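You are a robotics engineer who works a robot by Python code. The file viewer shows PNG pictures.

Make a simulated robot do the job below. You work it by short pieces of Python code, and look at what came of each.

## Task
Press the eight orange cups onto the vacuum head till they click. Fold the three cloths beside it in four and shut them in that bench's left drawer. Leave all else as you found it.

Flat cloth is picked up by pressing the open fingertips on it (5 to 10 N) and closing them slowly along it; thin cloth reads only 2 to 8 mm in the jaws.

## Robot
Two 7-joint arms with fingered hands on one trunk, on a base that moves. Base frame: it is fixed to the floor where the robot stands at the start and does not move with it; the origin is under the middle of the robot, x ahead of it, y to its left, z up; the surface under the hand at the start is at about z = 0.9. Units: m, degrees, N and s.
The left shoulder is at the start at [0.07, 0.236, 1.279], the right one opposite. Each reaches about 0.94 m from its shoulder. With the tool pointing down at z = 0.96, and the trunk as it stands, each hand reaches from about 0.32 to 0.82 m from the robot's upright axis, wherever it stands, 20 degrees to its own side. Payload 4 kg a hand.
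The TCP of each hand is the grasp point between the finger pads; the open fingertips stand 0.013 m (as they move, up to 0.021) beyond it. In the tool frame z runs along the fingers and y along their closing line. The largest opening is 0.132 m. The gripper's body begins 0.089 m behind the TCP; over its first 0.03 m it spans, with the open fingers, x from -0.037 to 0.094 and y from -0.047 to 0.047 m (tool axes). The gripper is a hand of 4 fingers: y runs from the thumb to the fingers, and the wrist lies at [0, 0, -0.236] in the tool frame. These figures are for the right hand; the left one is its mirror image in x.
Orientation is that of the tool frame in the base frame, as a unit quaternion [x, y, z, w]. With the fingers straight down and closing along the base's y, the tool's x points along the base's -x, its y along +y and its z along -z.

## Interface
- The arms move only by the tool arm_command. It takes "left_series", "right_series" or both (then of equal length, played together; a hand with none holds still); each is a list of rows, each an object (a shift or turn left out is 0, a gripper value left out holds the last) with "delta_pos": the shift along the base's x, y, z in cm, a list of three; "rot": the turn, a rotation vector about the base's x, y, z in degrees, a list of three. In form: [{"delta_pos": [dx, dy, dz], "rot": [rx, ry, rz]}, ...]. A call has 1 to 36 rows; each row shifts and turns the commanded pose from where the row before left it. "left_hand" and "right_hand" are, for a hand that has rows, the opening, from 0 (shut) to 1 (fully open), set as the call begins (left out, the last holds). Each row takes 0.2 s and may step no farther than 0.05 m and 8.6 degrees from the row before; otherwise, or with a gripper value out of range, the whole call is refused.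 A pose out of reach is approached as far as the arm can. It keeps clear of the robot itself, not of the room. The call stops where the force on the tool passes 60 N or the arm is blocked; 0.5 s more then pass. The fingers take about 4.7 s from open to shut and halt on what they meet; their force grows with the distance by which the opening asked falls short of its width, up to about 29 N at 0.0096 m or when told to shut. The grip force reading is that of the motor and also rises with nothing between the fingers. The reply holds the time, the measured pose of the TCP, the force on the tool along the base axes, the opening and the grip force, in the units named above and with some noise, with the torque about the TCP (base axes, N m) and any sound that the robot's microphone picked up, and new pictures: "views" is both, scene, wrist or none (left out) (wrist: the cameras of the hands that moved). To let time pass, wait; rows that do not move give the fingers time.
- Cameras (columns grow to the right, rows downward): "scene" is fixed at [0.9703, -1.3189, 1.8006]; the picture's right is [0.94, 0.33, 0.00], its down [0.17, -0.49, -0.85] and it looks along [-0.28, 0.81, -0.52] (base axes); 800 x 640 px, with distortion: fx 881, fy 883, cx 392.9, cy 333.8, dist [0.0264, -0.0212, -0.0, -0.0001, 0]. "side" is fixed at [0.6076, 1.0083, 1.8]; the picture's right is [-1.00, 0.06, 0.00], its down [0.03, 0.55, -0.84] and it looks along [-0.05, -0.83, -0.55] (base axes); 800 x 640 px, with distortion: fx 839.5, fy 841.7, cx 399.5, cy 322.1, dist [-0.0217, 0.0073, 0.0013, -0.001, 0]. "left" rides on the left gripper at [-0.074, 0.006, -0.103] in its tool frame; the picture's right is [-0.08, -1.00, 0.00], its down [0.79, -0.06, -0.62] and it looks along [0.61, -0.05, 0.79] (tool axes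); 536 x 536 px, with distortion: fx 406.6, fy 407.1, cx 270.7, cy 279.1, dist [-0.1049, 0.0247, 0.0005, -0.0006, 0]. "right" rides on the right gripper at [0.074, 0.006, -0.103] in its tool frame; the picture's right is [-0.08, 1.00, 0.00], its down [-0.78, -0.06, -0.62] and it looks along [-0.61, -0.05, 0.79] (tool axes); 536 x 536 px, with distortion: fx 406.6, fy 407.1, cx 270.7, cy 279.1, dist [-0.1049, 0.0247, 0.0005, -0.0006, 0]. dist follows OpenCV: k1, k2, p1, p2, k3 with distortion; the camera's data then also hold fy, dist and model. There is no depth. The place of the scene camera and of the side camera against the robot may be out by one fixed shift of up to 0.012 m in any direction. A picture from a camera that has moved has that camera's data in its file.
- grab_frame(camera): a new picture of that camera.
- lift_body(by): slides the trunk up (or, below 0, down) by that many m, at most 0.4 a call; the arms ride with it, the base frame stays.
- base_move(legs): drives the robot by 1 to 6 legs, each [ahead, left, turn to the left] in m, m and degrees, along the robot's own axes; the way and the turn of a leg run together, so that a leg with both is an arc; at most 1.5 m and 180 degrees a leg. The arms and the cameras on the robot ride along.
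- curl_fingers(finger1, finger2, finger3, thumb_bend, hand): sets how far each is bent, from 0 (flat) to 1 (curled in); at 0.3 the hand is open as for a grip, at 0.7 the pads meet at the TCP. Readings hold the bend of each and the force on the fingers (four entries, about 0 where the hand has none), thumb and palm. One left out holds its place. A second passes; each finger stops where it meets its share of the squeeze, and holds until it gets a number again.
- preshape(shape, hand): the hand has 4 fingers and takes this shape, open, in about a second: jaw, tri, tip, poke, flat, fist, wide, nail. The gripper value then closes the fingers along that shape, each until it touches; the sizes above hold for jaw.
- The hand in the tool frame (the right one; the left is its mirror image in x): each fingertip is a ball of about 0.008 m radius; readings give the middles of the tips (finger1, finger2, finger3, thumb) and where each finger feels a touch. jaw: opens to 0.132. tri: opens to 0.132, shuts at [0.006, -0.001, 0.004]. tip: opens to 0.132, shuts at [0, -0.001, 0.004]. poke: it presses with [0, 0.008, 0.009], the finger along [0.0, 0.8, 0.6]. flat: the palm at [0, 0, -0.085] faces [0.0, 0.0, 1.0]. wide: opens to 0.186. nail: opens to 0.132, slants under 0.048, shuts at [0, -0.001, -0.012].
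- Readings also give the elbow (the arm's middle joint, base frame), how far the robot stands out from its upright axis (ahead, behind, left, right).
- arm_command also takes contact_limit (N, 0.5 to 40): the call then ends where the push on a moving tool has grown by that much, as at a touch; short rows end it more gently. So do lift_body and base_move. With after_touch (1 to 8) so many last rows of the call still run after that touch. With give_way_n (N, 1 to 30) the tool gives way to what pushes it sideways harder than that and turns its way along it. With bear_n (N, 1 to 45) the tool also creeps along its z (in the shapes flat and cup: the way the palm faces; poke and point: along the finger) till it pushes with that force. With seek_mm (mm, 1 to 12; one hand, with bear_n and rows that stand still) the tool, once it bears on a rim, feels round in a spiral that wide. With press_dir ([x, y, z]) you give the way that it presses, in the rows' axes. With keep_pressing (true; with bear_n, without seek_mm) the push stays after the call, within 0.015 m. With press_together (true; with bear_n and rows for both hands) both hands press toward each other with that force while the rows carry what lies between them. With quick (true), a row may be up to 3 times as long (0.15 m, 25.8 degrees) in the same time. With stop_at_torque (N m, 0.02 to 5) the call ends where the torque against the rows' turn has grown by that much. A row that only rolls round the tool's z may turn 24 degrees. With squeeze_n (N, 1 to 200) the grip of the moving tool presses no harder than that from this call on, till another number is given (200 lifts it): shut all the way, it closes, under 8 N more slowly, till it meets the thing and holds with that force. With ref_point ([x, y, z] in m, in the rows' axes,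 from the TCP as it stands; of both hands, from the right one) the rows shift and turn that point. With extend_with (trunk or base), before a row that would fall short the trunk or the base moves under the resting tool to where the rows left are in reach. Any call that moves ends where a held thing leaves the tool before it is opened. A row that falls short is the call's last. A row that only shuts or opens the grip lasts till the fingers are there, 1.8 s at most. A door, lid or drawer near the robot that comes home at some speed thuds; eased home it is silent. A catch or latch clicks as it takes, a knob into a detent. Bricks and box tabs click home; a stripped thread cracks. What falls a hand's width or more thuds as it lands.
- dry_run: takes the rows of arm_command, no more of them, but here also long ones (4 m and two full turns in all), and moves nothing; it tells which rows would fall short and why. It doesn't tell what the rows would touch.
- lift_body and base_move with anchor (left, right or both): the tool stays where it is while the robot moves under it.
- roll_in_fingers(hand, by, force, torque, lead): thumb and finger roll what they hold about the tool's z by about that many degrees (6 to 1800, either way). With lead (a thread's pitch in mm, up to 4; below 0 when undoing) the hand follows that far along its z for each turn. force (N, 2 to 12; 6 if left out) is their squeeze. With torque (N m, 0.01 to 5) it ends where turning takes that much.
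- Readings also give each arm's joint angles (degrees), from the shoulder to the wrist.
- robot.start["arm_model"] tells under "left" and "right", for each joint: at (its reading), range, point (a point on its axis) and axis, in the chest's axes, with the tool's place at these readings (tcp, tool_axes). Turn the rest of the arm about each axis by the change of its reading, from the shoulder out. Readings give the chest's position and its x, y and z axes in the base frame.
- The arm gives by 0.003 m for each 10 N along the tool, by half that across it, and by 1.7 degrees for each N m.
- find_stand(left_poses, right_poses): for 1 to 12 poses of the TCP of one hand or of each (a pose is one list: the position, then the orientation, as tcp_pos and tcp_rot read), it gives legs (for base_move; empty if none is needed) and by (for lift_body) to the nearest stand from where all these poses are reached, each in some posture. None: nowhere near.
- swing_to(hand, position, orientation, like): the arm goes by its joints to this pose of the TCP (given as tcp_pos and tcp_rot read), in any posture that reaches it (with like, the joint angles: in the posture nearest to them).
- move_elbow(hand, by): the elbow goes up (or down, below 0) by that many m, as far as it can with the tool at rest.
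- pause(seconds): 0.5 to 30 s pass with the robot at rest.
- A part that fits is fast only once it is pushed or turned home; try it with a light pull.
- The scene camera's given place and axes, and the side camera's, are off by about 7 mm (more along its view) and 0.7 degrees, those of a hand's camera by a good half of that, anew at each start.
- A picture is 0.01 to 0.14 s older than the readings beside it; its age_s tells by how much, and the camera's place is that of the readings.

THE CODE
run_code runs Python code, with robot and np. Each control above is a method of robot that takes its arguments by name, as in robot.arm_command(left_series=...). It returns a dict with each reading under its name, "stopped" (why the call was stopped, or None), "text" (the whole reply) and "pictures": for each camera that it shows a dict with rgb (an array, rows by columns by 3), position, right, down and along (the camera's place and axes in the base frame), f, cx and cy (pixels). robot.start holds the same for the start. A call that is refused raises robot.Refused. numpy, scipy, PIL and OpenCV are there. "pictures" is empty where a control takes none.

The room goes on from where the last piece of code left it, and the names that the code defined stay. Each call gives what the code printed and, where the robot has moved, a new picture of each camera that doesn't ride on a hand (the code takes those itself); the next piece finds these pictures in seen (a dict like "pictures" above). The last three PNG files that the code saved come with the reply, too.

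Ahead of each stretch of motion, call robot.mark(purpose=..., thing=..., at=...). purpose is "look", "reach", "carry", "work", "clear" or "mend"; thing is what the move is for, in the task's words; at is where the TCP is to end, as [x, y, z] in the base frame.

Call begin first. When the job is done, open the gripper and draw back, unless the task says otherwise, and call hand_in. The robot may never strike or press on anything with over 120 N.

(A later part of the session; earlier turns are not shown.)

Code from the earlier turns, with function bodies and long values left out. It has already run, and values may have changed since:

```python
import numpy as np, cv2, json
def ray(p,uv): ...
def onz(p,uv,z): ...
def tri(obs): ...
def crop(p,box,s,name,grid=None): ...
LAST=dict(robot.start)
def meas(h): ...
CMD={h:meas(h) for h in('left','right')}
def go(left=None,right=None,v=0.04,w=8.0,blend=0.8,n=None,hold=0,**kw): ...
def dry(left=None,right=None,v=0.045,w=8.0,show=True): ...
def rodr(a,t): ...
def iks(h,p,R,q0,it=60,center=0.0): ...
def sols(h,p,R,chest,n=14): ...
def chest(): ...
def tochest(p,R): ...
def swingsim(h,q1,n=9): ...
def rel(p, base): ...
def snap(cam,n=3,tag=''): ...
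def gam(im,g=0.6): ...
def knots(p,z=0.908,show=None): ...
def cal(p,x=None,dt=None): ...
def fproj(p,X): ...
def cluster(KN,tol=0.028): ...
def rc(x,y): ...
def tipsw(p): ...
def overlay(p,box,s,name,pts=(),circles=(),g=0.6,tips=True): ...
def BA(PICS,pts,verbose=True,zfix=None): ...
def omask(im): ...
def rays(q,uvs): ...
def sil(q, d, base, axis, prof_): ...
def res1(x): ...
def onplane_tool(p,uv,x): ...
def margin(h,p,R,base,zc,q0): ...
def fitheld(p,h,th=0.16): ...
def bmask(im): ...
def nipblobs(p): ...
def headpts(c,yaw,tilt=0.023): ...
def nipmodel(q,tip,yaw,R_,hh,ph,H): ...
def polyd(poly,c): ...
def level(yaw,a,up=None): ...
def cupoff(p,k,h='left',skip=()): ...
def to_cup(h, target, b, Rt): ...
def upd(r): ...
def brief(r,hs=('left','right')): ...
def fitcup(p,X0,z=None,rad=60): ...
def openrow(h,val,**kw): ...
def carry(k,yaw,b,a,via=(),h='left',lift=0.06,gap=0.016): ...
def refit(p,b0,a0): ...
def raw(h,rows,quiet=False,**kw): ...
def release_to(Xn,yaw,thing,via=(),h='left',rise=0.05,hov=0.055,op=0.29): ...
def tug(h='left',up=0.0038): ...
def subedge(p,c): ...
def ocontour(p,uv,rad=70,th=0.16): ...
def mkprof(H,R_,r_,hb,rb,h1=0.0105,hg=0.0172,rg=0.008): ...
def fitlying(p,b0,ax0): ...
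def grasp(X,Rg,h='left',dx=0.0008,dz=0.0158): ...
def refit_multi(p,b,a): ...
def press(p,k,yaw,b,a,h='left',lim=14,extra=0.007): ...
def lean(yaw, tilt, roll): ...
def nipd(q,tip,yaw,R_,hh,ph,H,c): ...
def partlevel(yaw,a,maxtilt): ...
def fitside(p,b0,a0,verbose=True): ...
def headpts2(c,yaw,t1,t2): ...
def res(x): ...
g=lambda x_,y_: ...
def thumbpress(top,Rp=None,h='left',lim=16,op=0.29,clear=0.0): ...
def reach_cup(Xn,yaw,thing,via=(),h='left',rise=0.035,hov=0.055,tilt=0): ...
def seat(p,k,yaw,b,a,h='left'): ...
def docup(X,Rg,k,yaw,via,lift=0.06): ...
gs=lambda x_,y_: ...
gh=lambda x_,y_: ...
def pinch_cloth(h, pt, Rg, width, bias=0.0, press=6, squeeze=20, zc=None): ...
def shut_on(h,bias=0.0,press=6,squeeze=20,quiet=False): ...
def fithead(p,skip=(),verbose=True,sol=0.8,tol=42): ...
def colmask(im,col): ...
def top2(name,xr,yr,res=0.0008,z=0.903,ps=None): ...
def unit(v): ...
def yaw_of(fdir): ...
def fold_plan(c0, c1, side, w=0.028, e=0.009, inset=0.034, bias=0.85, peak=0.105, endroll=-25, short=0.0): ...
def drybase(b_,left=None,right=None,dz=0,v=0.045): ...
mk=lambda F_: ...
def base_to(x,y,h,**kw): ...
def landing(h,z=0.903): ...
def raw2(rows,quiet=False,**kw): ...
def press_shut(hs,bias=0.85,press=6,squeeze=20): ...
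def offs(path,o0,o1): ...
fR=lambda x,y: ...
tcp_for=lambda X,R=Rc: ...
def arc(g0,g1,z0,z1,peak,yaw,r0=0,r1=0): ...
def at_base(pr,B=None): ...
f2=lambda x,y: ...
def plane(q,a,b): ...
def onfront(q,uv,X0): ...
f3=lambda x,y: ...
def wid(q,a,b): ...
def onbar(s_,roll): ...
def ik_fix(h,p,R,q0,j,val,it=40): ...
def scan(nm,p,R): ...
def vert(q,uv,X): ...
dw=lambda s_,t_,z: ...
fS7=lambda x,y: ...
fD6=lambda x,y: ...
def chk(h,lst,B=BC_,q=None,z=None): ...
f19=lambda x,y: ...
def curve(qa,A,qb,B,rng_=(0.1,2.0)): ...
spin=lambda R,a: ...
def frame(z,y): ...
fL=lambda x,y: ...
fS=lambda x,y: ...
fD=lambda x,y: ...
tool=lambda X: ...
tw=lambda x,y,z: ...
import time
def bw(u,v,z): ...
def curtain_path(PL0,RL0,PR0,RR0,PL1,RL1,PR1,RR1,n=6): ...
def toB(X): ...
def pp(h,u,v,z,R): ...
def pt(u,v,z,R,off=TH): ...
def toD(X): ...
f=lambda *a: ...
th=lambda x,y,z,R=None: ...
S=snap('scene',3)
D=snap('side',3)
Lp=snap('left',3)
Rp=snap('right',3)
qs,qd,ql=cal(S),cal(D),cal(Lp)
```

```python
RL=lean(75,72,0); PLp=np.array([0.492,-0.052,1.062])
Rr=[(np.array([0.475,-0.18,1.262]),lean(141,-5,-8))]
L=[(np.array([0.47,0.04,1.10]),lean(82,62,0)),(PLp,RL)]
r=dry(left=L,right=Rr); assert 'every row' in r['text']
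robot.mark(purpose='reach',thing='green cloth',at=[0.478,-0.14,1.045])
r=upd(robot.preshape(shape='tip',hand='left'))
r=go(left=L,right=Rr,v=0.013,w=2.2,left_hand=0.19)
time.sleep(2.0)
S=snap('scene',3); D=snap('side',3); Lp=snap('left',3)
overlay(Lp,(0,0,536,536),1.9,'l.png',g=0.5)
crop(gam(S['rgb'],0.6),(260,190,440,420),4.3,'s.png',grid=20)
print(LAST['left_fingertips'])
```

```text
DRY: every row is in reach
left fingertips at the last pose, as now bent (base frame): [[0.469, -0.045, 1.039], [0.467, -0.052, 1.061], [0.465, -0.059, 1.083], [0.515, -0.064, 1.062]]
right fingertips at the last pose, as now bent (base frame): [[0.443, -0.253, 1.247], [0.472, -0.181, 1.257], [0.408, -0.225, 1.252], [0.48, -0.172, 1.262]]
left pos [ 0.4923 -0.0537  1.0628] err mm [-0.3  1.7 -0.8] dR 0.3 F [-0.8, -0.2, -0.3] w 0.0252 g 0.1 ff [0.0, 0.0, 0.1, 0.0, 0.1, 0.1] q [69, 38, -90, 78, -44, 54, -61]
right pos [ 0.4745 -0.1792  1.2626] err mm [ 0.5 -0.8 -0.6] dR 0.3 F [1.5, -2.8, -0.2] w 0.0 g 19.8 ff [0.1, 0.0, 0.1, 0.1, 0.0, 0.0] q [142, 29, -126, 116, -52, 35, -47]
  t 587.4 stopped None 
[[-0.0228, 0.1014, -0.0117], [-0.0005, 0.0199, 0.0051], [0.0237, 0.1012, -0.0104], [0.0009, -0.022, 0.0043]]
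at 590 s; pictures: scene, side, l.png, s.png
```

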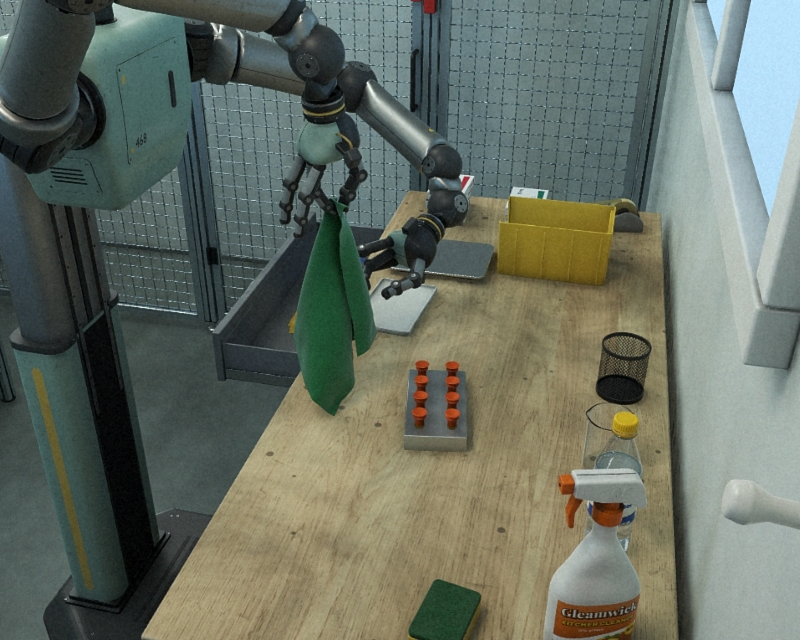

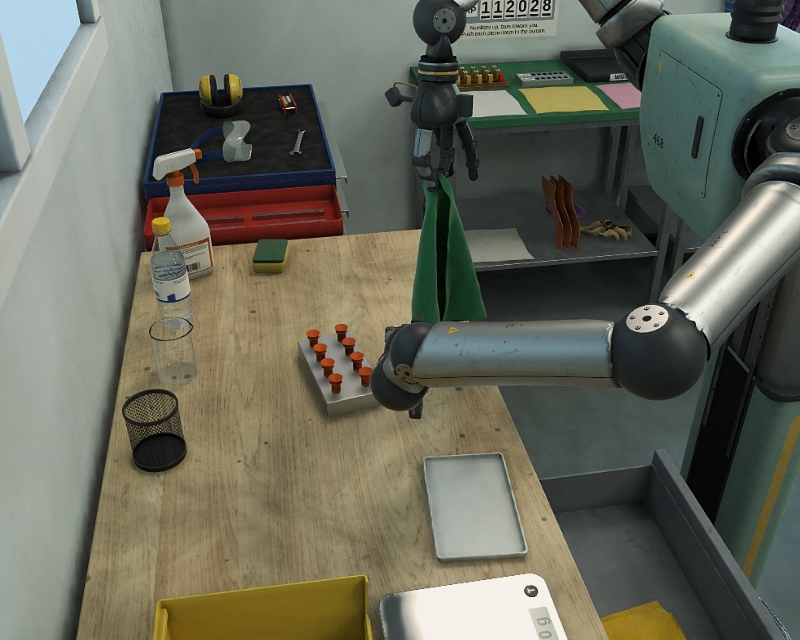

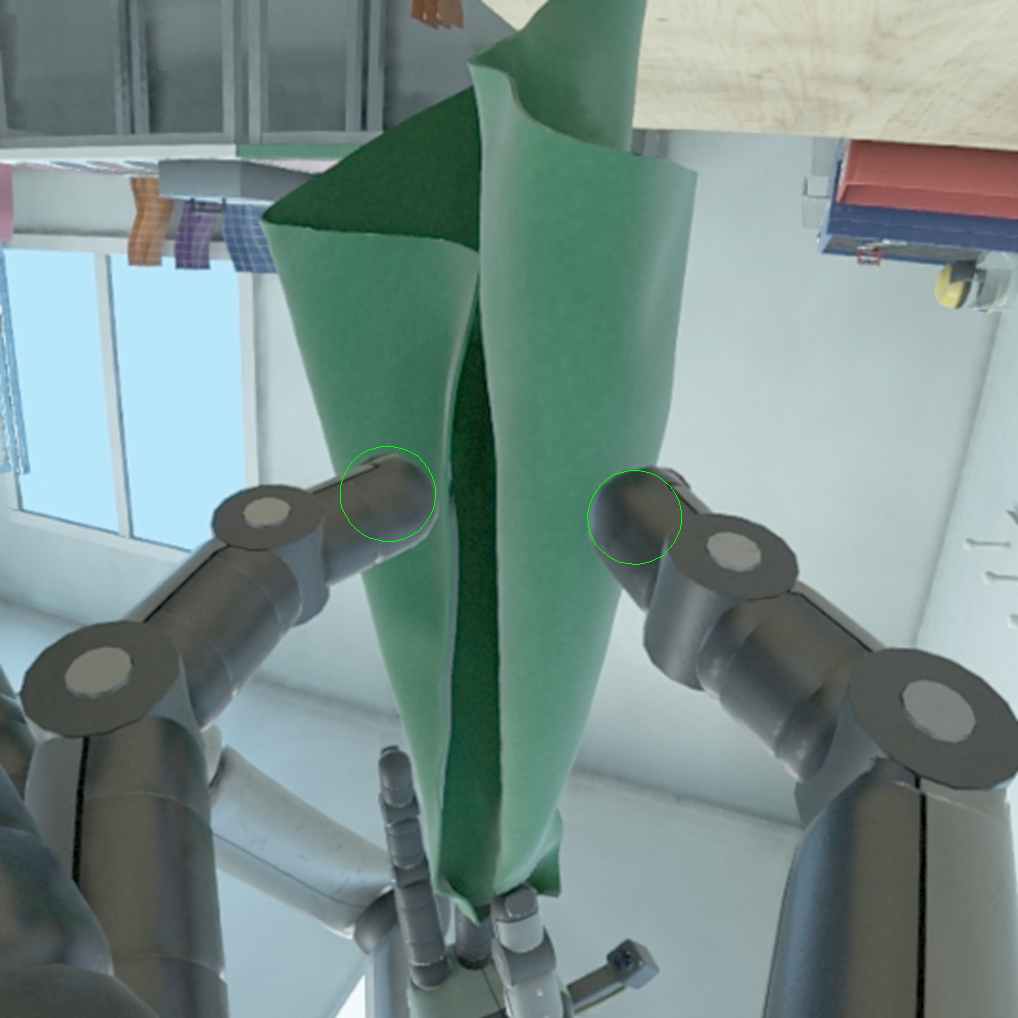

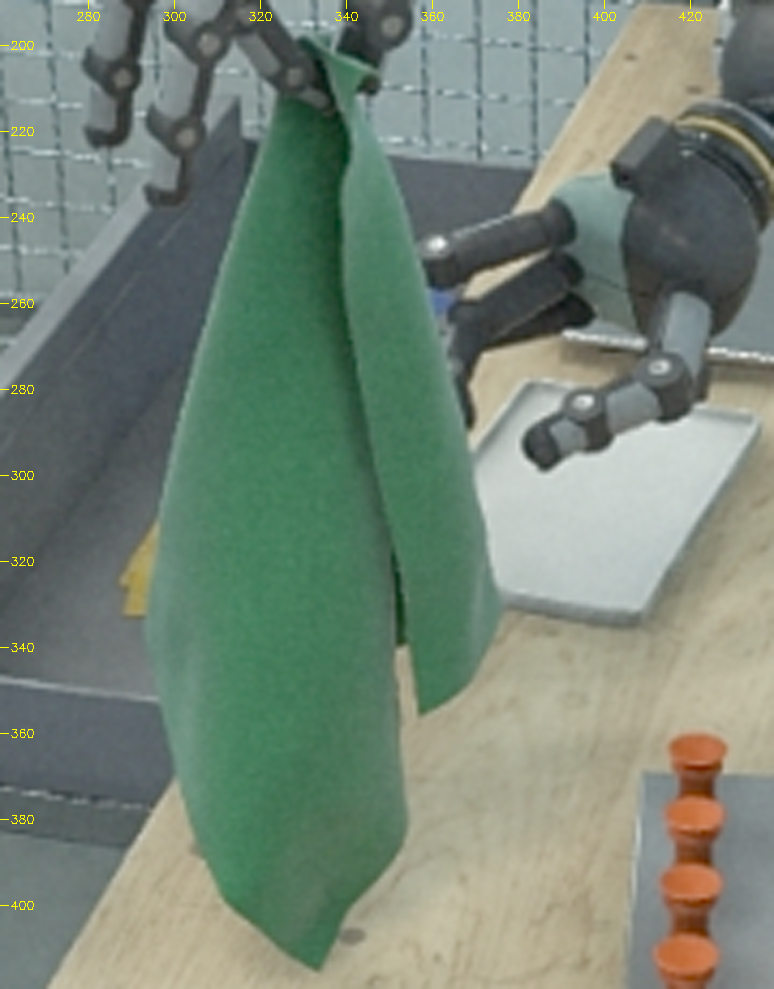

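```python
Lq=Lp; P0,R0=CMD['left']; P0=P0.copy()
r=go(left=[(P0+R0.apply([-0.004,0.030,0.008]),R0)],v=0.008)
time.sleep(1.0)
Lp=snap('left',3); overlay(Lp,(0,0,536,536),1.9,'l.png',g=0.5)
S=snap('scene',3); D=snap('side',3)
crop(gam(D['rgb'],0.5),(400,160,500,330),6,'d.png',grid=20)
```

```text
left pos [ 0.4616 -0.0522  1.0562] err mm [-0.2  1.8 -0.5] dR 0.2 F [-0.5, 0.0, -0.5] w 0.0252 g 0.0 ff [0.0, 0.0, 0.1, 0.0, 0.1, 0.0] q [66, 42, -89, 85, -43, 50, -60]
  t 591.0 stopped None
at 591 s; pictures: scene, side, l.png, d.png
```

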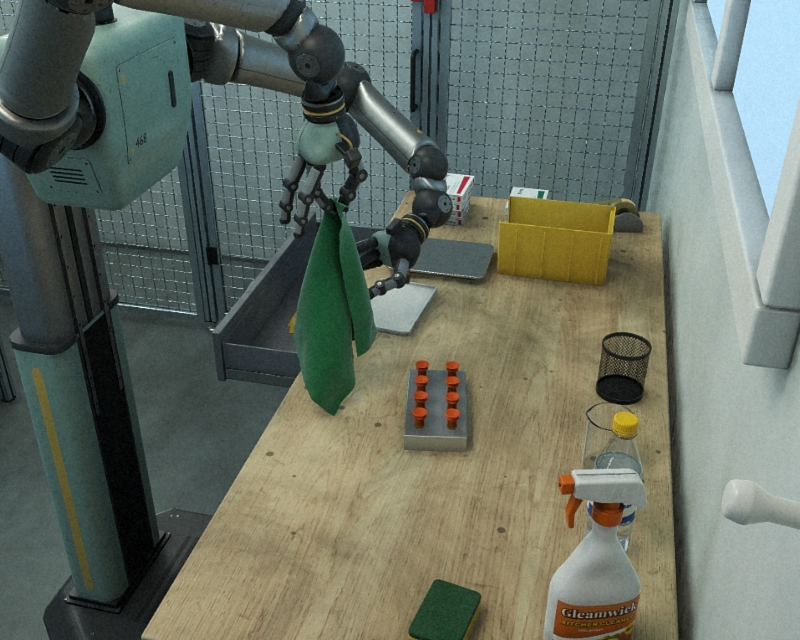

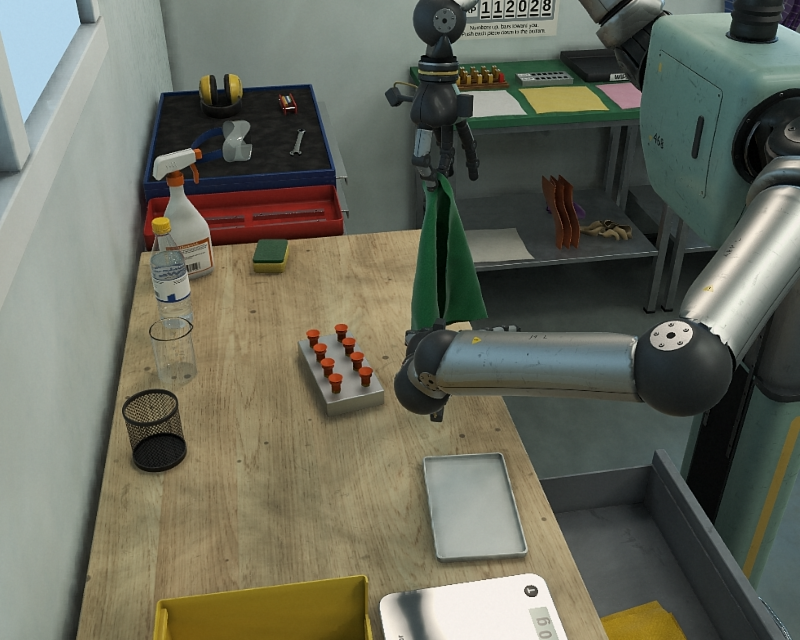

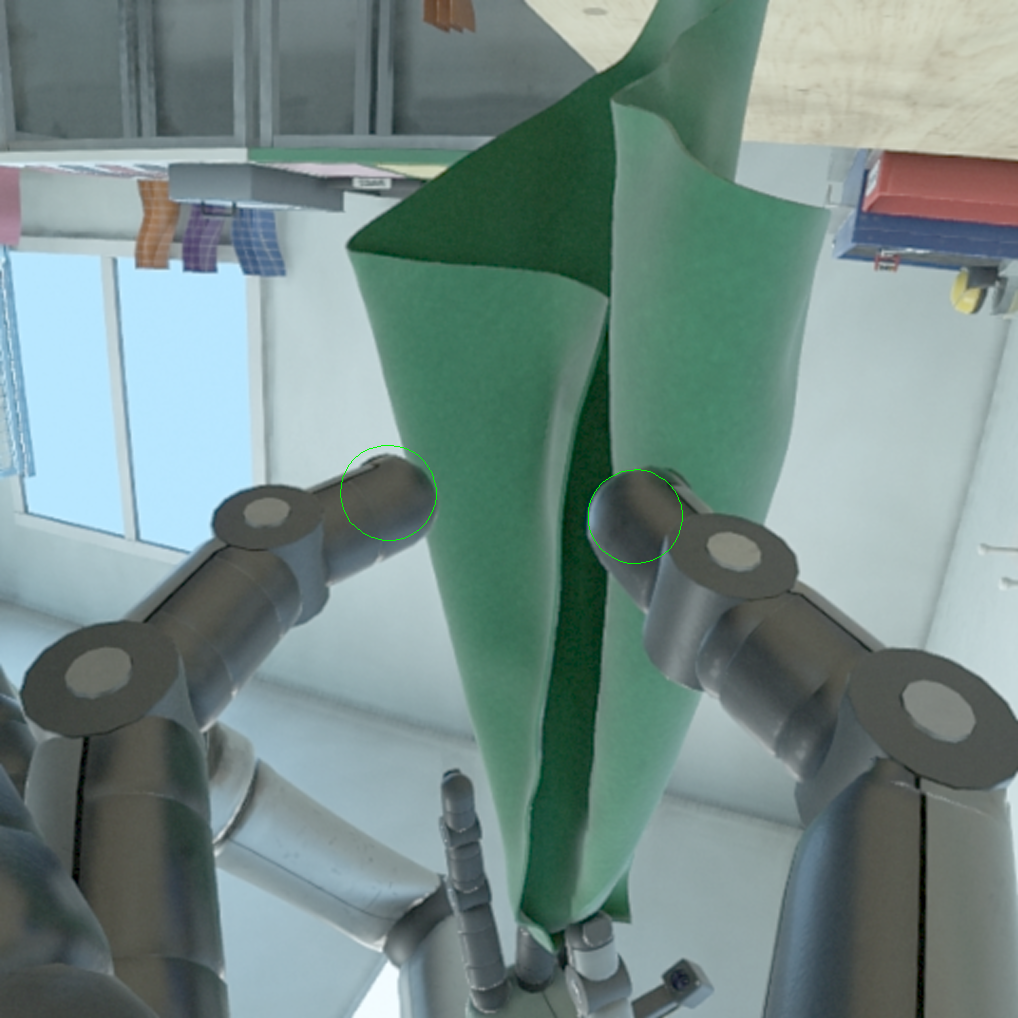

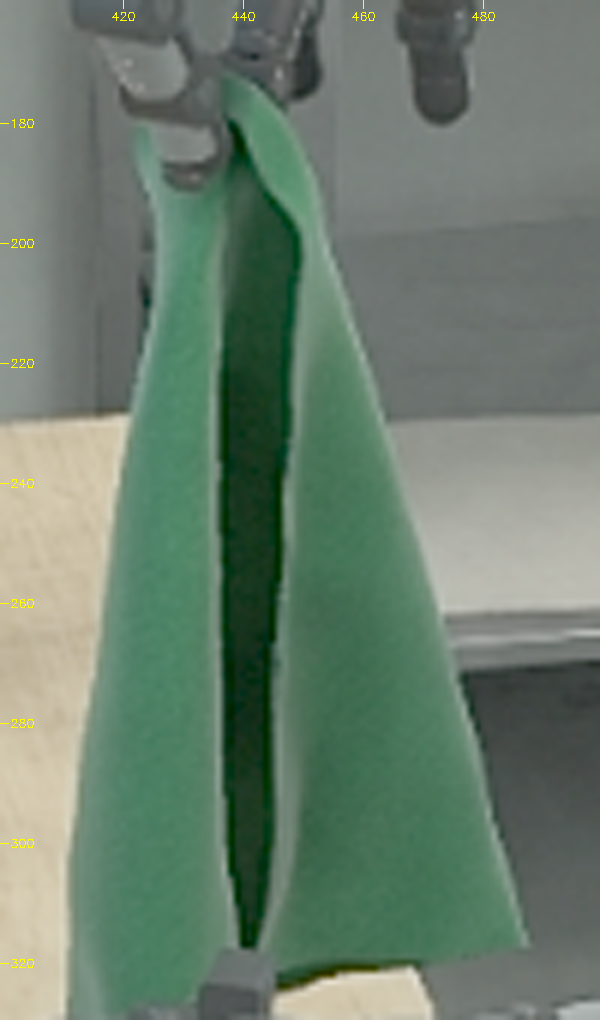

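```python
qa,qb=cal(Lq),cal(Lp); P_,R_=meas('left'); f=lambda *a:np.array(a)/1.9
for n,a,b in [('A',(478,252),(609,298)),('near fold',(261,218),(346,245)),('ridge bot',(471,63),(611,99)),('C',(697,172),(828,210)),('mid bottom',(440,237),(550,272))]:
    X,e=tri([(qa,f(*a)),(qb,f(*b))]); print(n,X.round(3),tool(X).round(3),e)
print('edge'); E=curve(qa,[f(470,320),f(456,400),f(452,470),f(457,550)],qb,[f(609,298),f(603,350),f(583,400),f(570,460),f(562,530),f(555,620)],(0.1,0.35)); print([tool(x).round(3) for x in E])
print('ridge'); E=curve(qa,[f(481,200),f(481,300),f(492,400),f(497,500)],qb,[f(611,99),f(617,160),f(612,250),f(610,350),f(612,450),f(608,560)],(0.1,0.35)); print([tool(x).round(3) for x in E])
```

```text
A [ 0.468 -0.113  1.022] [-0.015 -0.022  0.065] [0.0007, 0.0007]
near fold [ 0.372 -0.18   1.014] [0.006 0.054 0.152] [0.0004, 0.0004]
ridge bot [ 0.464 -0.114  0.981] [-0.053 -0.018  0.079] [0.0001, 0.0001]
C [ 0.514 -0.134  0.999] [-0.034 -0.071  0.08 ] [0.0002, 0.0002]
mid bottom [ 0.447 -0.145  1.018] [-0.007 -0.01   0.101] [0.0003, 0.0003]
edge
[ 0.467 -0.114  1.036] 0.08
[ 0.461 -0.122  1.057] 0.31
[ 0.46  -0.127  1.077] 0.27
[ 0.458 -0.141  1.105] 0.27
[array([-0.001, -0.021,  0.062]), array([ 0.022, -0.018,  0.064]), array([ 0.042, -0.017,  0.062]), array([ 0.074, -0.019,  0.068])]
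ridge
[ 0.466 -0.118  1.009] 0.33
[ 0.469 -0.115  1.032] 0.45
[ 0.47  -0.123  1.056] 0.15
[ 0.472 -0.129  1.084] 0.19
[array([-0.025, -0.022,  0.074]), array([-0.005, -0.023,  0.064]), array([ 0.021, -0.027,  0.063]), array([ 0.049, -0.03 ,  0.06 ])]
at 591 s; pictures: none, as the robot has not moved
```

```python
P0,R0=meas('left'); R0=CMD['left'][1]
dh=unit(R0.apply([0,0,1])*[1,1,0]); dy=unit(R0.apply([0,1,0])*[1,1,0])
p1=P0+R0.apply([0.011,-0.007,0.035]); p2=P0+R0.apply([0.011,-0.007,0.055]); p3=p2+0.024*dh+[0,0,-0.002]
r=go(left=[(p1,R0),(p2,R0),(p3,R0)],v=0.009)
time.sleep(1.0)
Lp=snap('left',3); overlay(Lp,(0,0,536,536),1.9,'l.png',g=0.5)
```

```text
left pos [ 0.448  -0.1328  1.0483] err mm [-0.3  1.8 -0.6] dR 0.5 F [-0.6, -0.2, -0.6] w 0.0252 g 0.1 ff [0.0, 0.0, 0.0, 0.0, 0.1, 0.0] q [63, 36, -88, 88, -38, 41, -54]
  t 593.8 stopped None
at 595 s; pictures: scene, side, l.png
```

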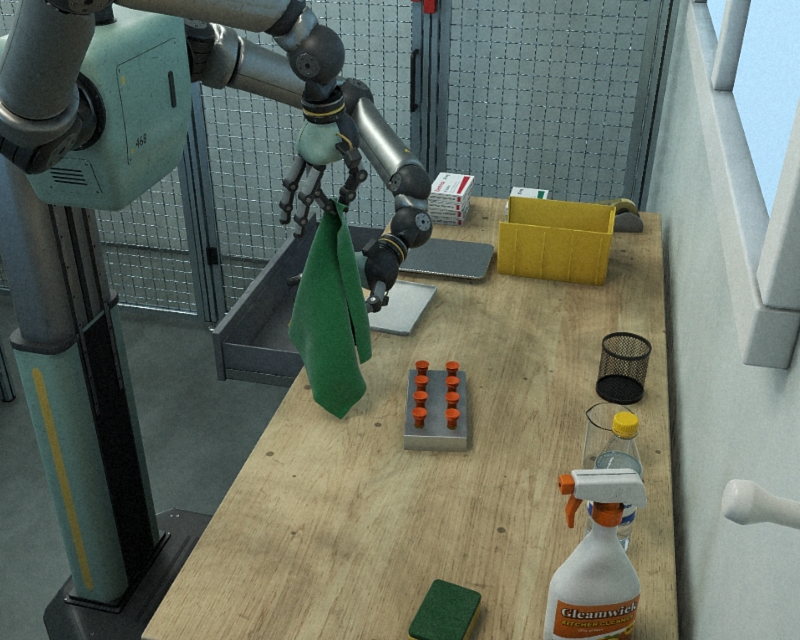

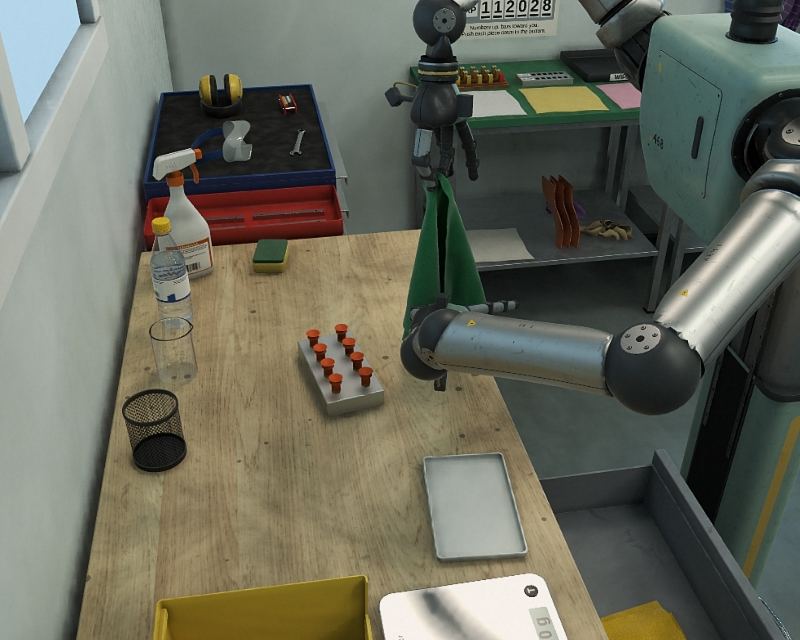

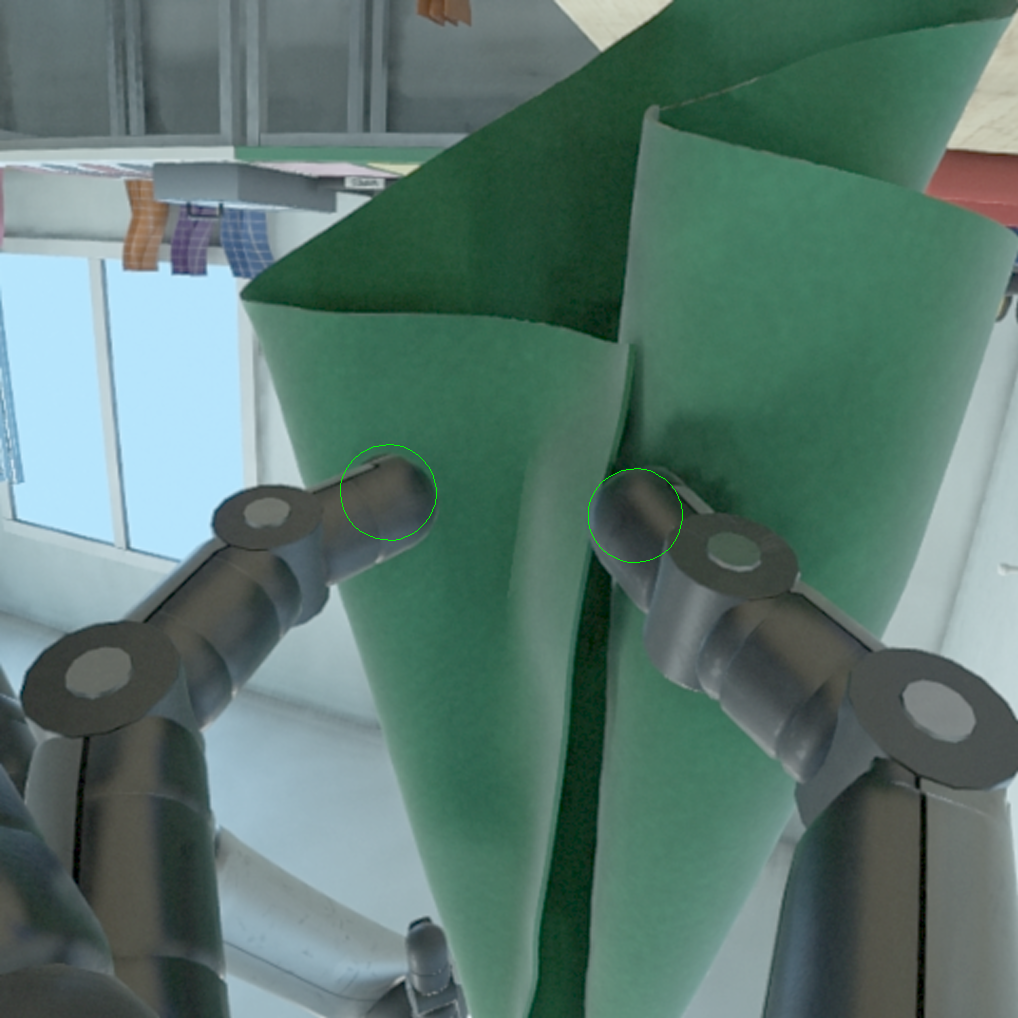

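```python
qc=cal(Lp); P_,R_=meas('left')
for z in (1.021,1.023,1.025): print('A',tool(onz(qc,f(630,343),z)).round(3))
o,d=ray(qc,f(630,343)); print([ (round(t,3),round(float(np.linalg.norm(o+t*d-np.array([0.476,-0.177,1.259]))),4),tool(o+t*d).round(3)) for t in(0.11,0.12,0.13,0.14)], np.linalg.norm(np.array([0.468,-0.113,1.022])-[0.476,-0.177,1.259]))
for z in (0.981,0.983): print('ridge bot',tool(onz(qc,f(652,107),z)).round(3))
crop(gam(Lp['rgb'],0.5),(270,160,400,340),6,'l.png',grid=20)
```

```text
A [-0.018 -0.022  0.032]
A [-0.009 -0.025  0.051]
A [-0.001 -0.029  0.071]
[(0.11, 0.2471, array([-0.033, -0.015, -0.002])), (0.12, 0.2443, array([-0.029, -0.017,  0.007])), (0.13, 0.242, array([-0.025, -0.019,  0.016])), (0.14, 0.24, array([-0.021, -0.02 ,  0.025]))] 0.24561962462311504
ridge bot [-0.057 -0.021  0.042]
ridge bot [-0.058 -0.019  0.032]
at 595 s; pictures: l.png
```

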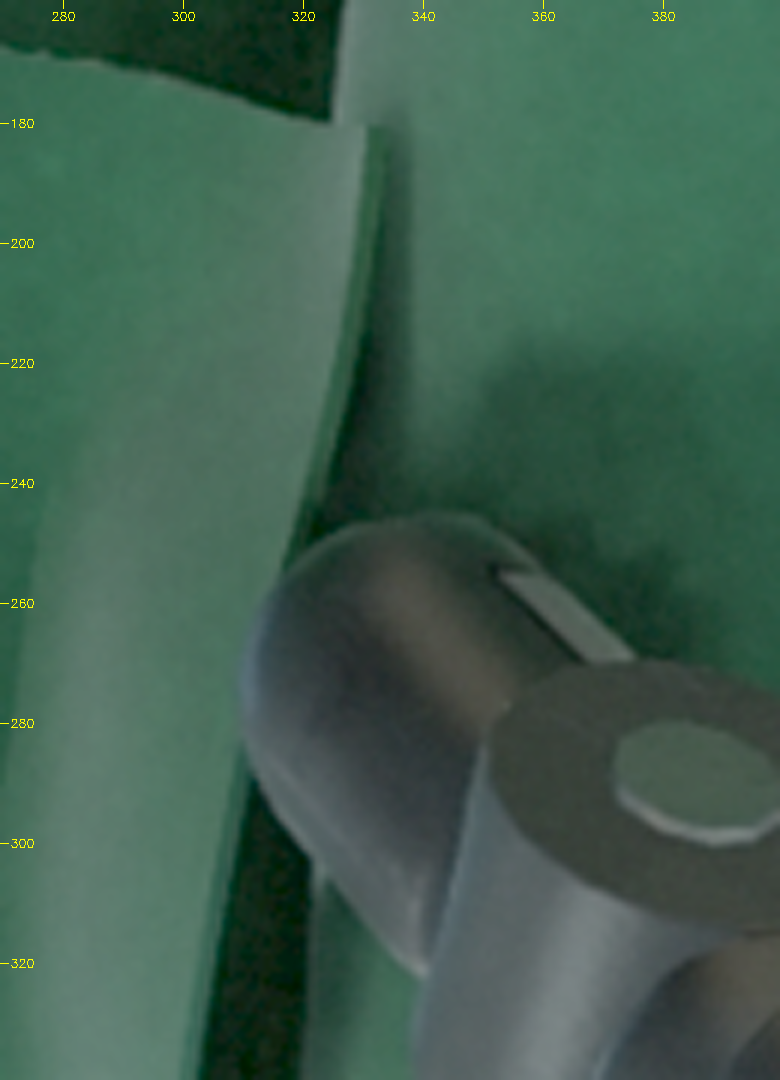

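```python
P1=CMD['left'][0].copy()
r=go(left=[(P1-0.010*dy-0.008*dh,R0),(P1-0.019*dy-0.004*dh,R0)],v=0.007)
time.sleep(1.0)
Lp=snap('left',3); overlay(Lp,(0,0,536,536),1.9,'l.png',g=0.5)
```

```text
left pos [ 0.4676 -0.1344  1.0481] err mm [-0.5  2.3 -0.4] dR 0.2 F [-0.4, -0.3, -0.3] w 0.0252 g 0.0 ff [0.0, 0.0, 0.0, 0.1, 0.1, 0.1] q [64, 33, -88, 84, -38, 44, -55]
  t 596.0 stopped None
at 598 s; pictures: scene, side, l.png
```

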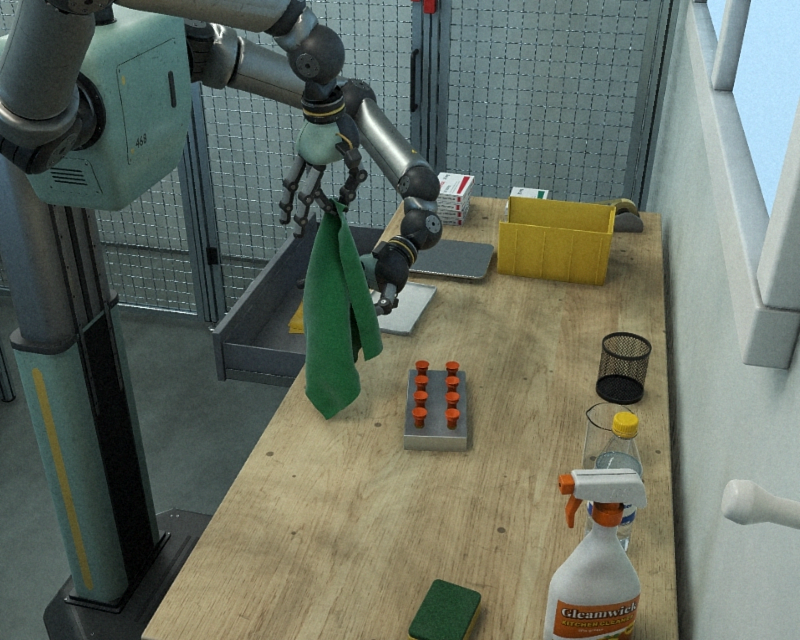

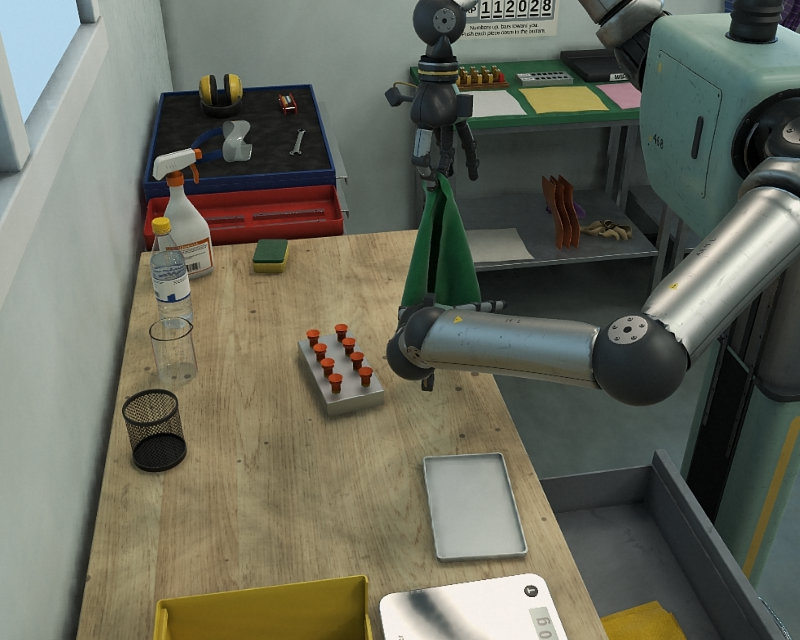

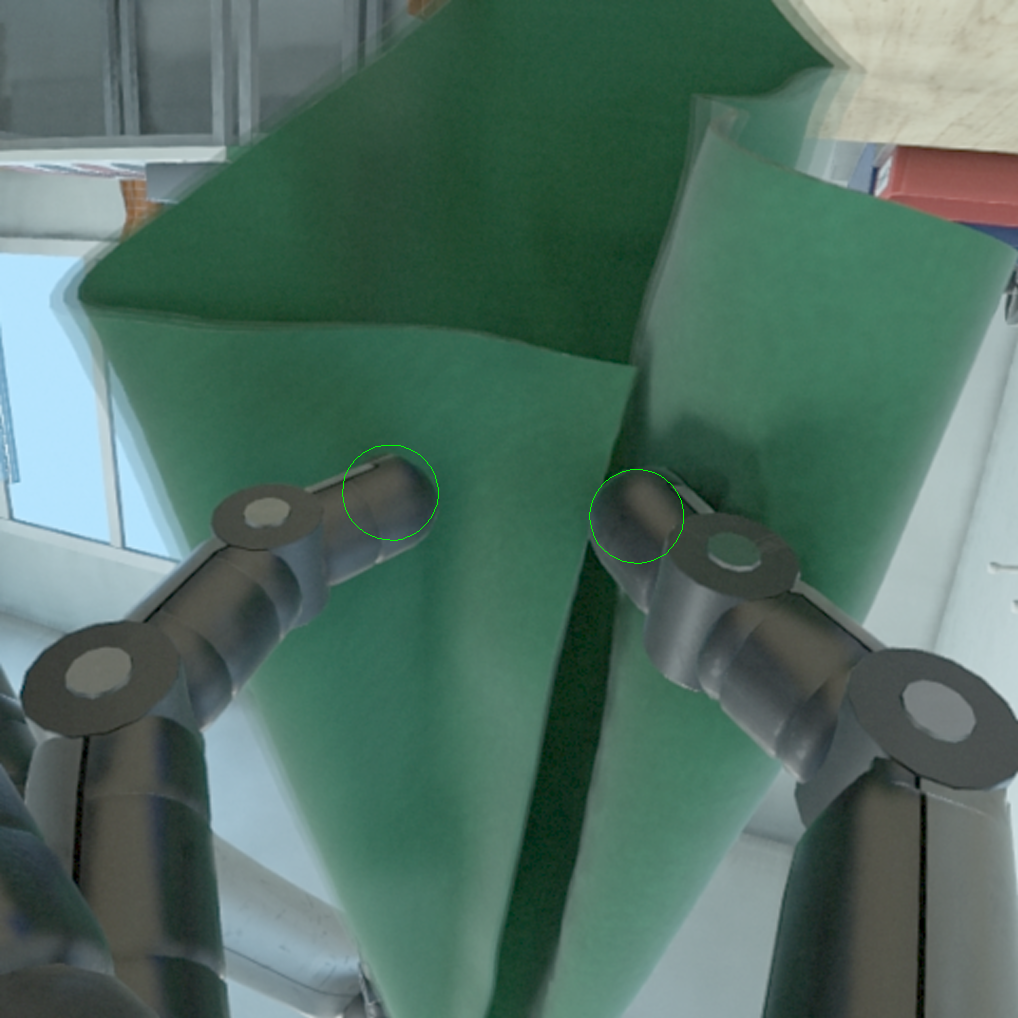

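```python
robot.mark(purpose='mend',thing='green cloth',at=list(P1))
r=go(left=[(P1-0.012*dy-0.03*dh+[0,0,0.003],R0),(P1-0.009*dy-0.05*dh+[0,0,0.008],R0)],v=0.008)
time.sleep(2.0)
Lq=Lp; Lp=snap('left',3); overlay(Lp,(0,0,536,536),1.9,'l.png',g=0.5)
```

```text
left pos [ 0.4694 -0.0863  1.0563] err mm [-0.   1.3 -0.6] dR 0.3 F [-0.6, -0.6, -0.2] w 0.0252 g 0.0 ff [0.0, 0.0, 0.0, 0.1, 0.0, 0.0] q [66, 38, -89, 84, -40, 48, -57]
  t 599.6 stopped None
at 602 s; pictures: scene, side, l.png
```

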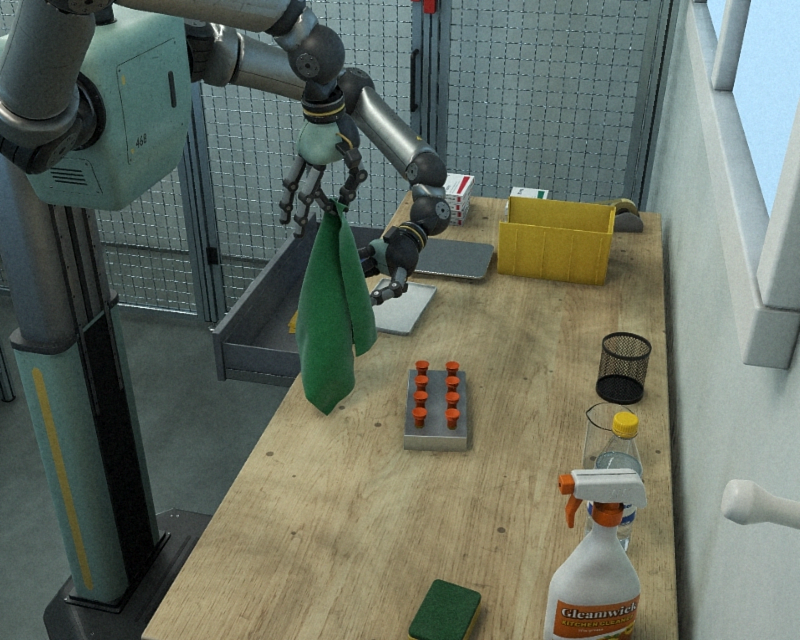

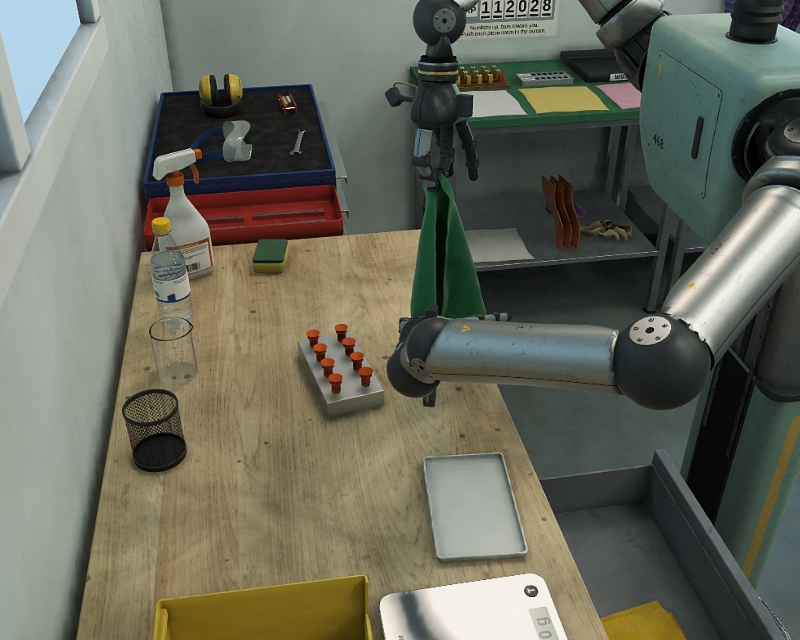

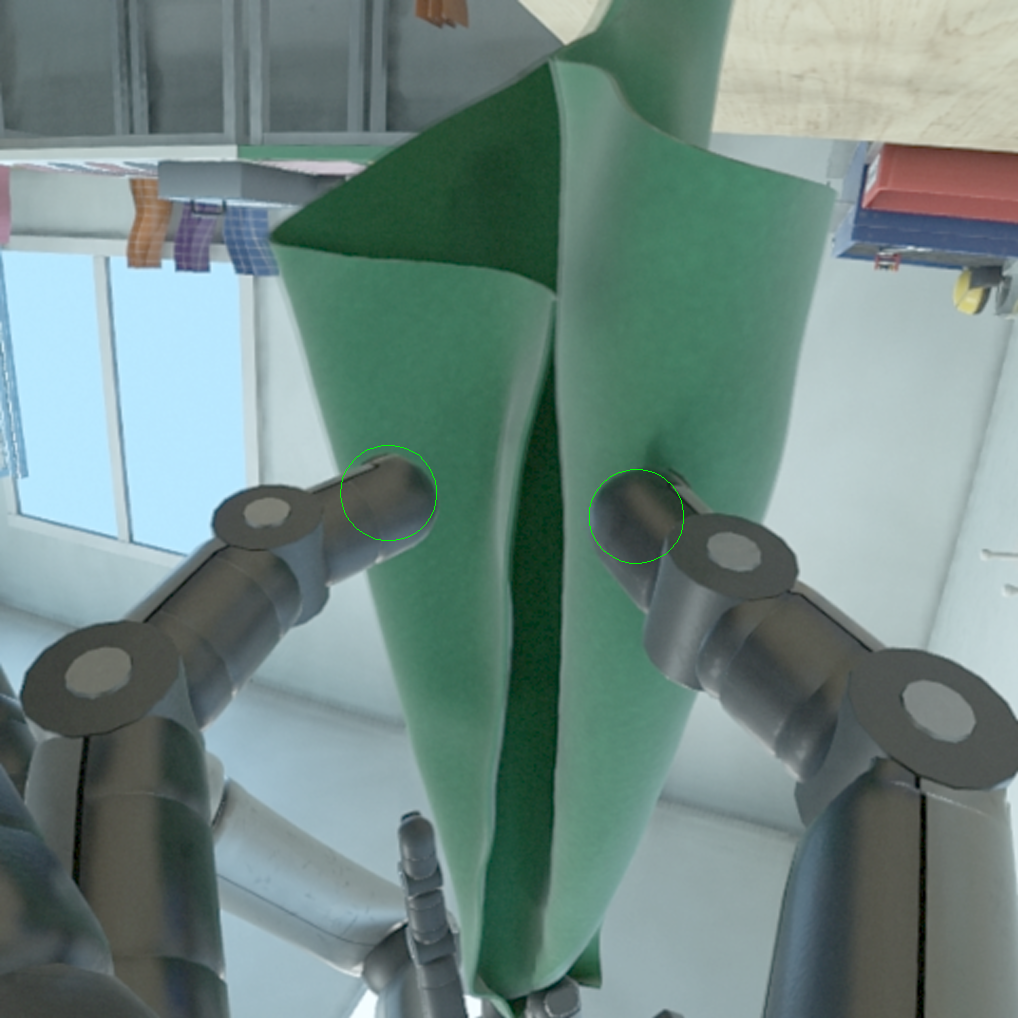

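```python
qc=cal(Lp); P_,R_=meas('left')
A0=np.array([0.468,-0.113,1.022]); print(fproj(qc,A0)*1.9, tool(A0).round(4))
zA=tool(A0)[2]
def atz(q,uv,zt):
    o,d=ray(q,f(*uv)); ot=tool(o); dt=R_.inv().apply(d); return (ot+dt*(zt-ot[2])/dt[2]).round(4)
for uv in [(555,295),(550,355),(532,420),(518,480),(512,560)]: print('edge',atz(qc,uv,zA-0.001))
for uv in [(557,355),(560,420),(564,480),(564,560)]: print('ridge',atz(qc,uv,zA-0.001))
```

```text
[[547.2245542  297.05937823]] [-0.0243 -0.0056  0.0356]
edge [-0.0252 -0.0069  0.0346]
edge [-0.0134 -0.0071  0.0346]
edge [ 0.001  -0.0049  0.0346]
edge [ 0.0156 -0.0031  0.0346]
edge [ 0.0377 -0.0033  0.0346]
ridge [-0.0135 -0.0084  0.0346]
ridge [ 0.0006 -0.0104  0.0346]
ridge [ 0.0149 -0.0128  0.0346]
ridge [ 0.0369 -0.0151  0.0346]
at 602 s; pictures: none, as the robot has not moved
```

```python
P0=CMD['left'][0].copy()
p1=P0+R0.apply([0,0,0.018]); p2=p1+0.032*dh+[0,0,-0.002]
robot.mark(purpose='reach',thing='green cloth',at=list(p2))
r=go(left=[(p1,R0),(p2,R0)],v=0.007)
time.sleep(1.0)
Lp=snap('left',3); overlay(Lp,(0,0,536,536),1.9,'l.png',g=0.5)
```

```text
left pos [ 0.4567 -0.1335  1.0484] err mm [-0.   1.  -0.3] dR 0.2 F [-0.7, -0.2, -0.5] w 0.0252 g 0.0 ff [0.1, 0.1, 0.1, 0.1, 0.1, 0.0] q [63, 35, -88, 86, -38, 42, -54]
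  t 604.7 stopped None
at 606 s; pictures: scene, side, l.png
```

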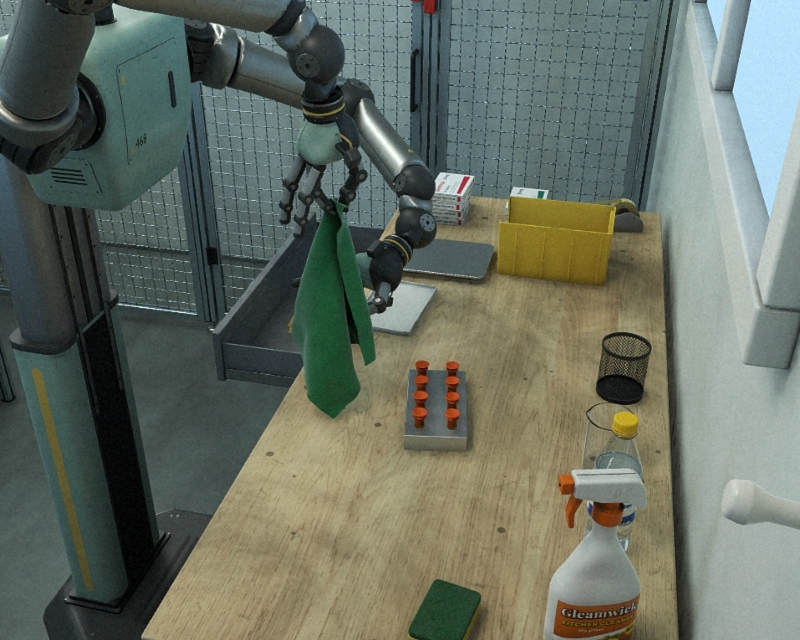

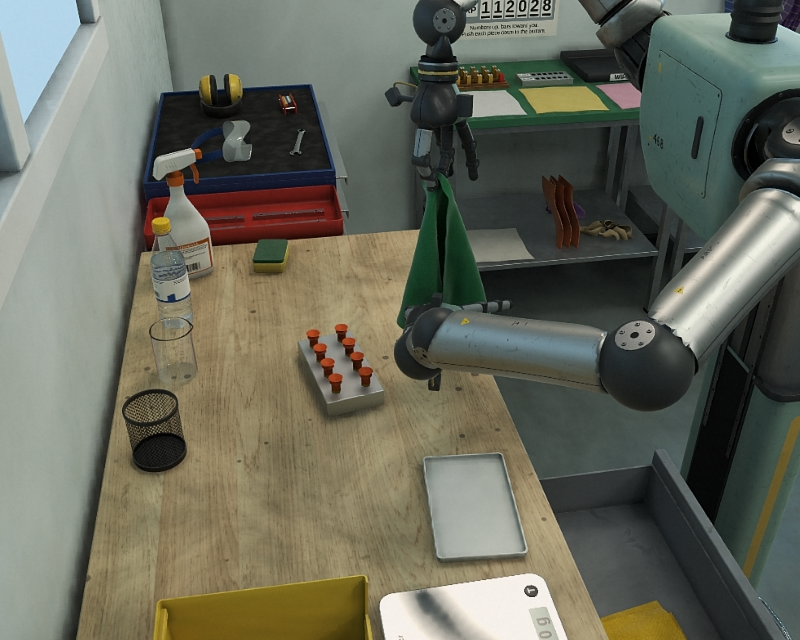

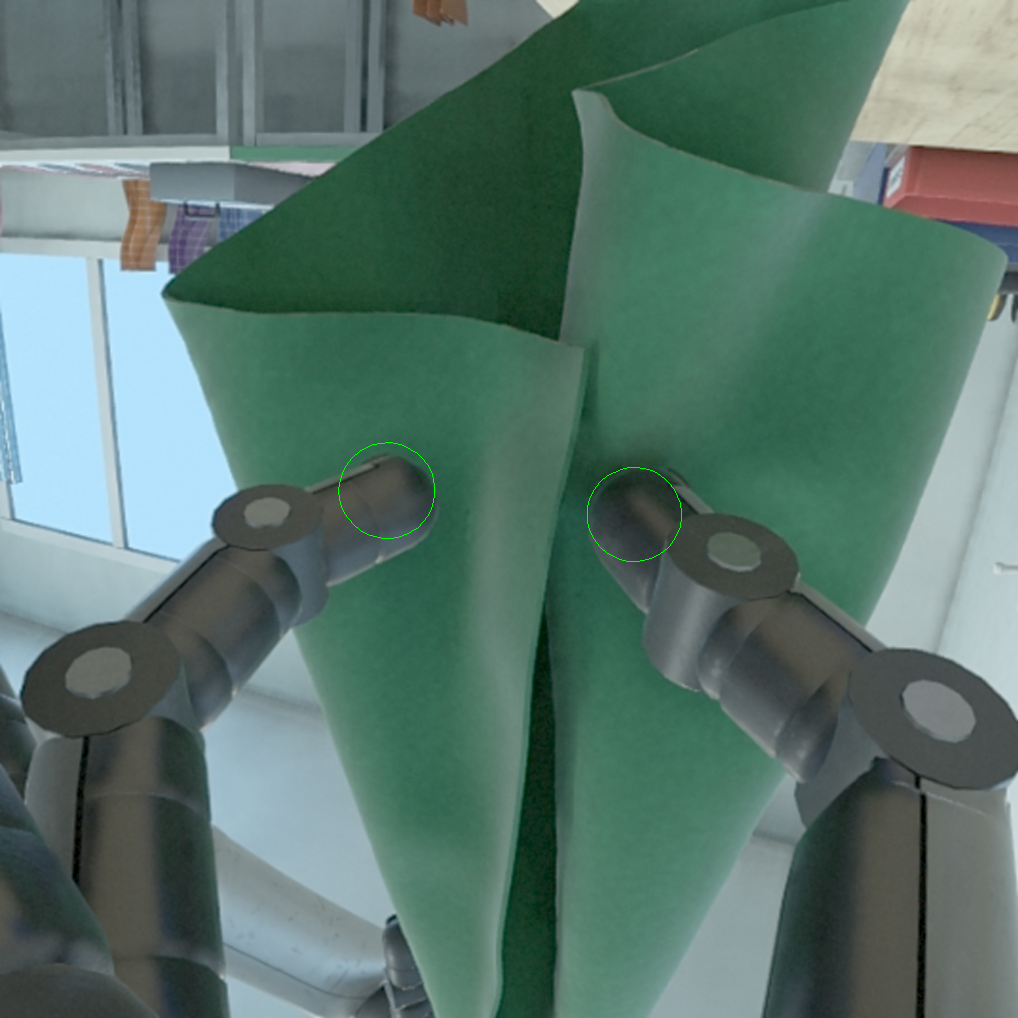

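```python
P0=CMD['left'][0].copy()
r=go(left=[(P0+0.028*dh+0.003*dy+[0,0,-0.001],R0)],v=0.007)
time.sleep(1.0)
Lp=snap('left',3); overlay(Lp,(0,0,536,536),1.9,'l.png',g=0.5)
```

```text
left pos [ 0.4472 -0.1604  1.0479] err mm [-0.7  1.6 -0.8] dR 0.3 F [-0.6, 0.1, -0.3] w 0.0252 g 0.0 ff [0.1, 0.1, 0.0, 0.1, 0.0, 0.1] q [62, 33, -87, 88, -37, 39, -53]
  t 607.3 stopped None
at 609 s; pictures: scene, side, l.png
```

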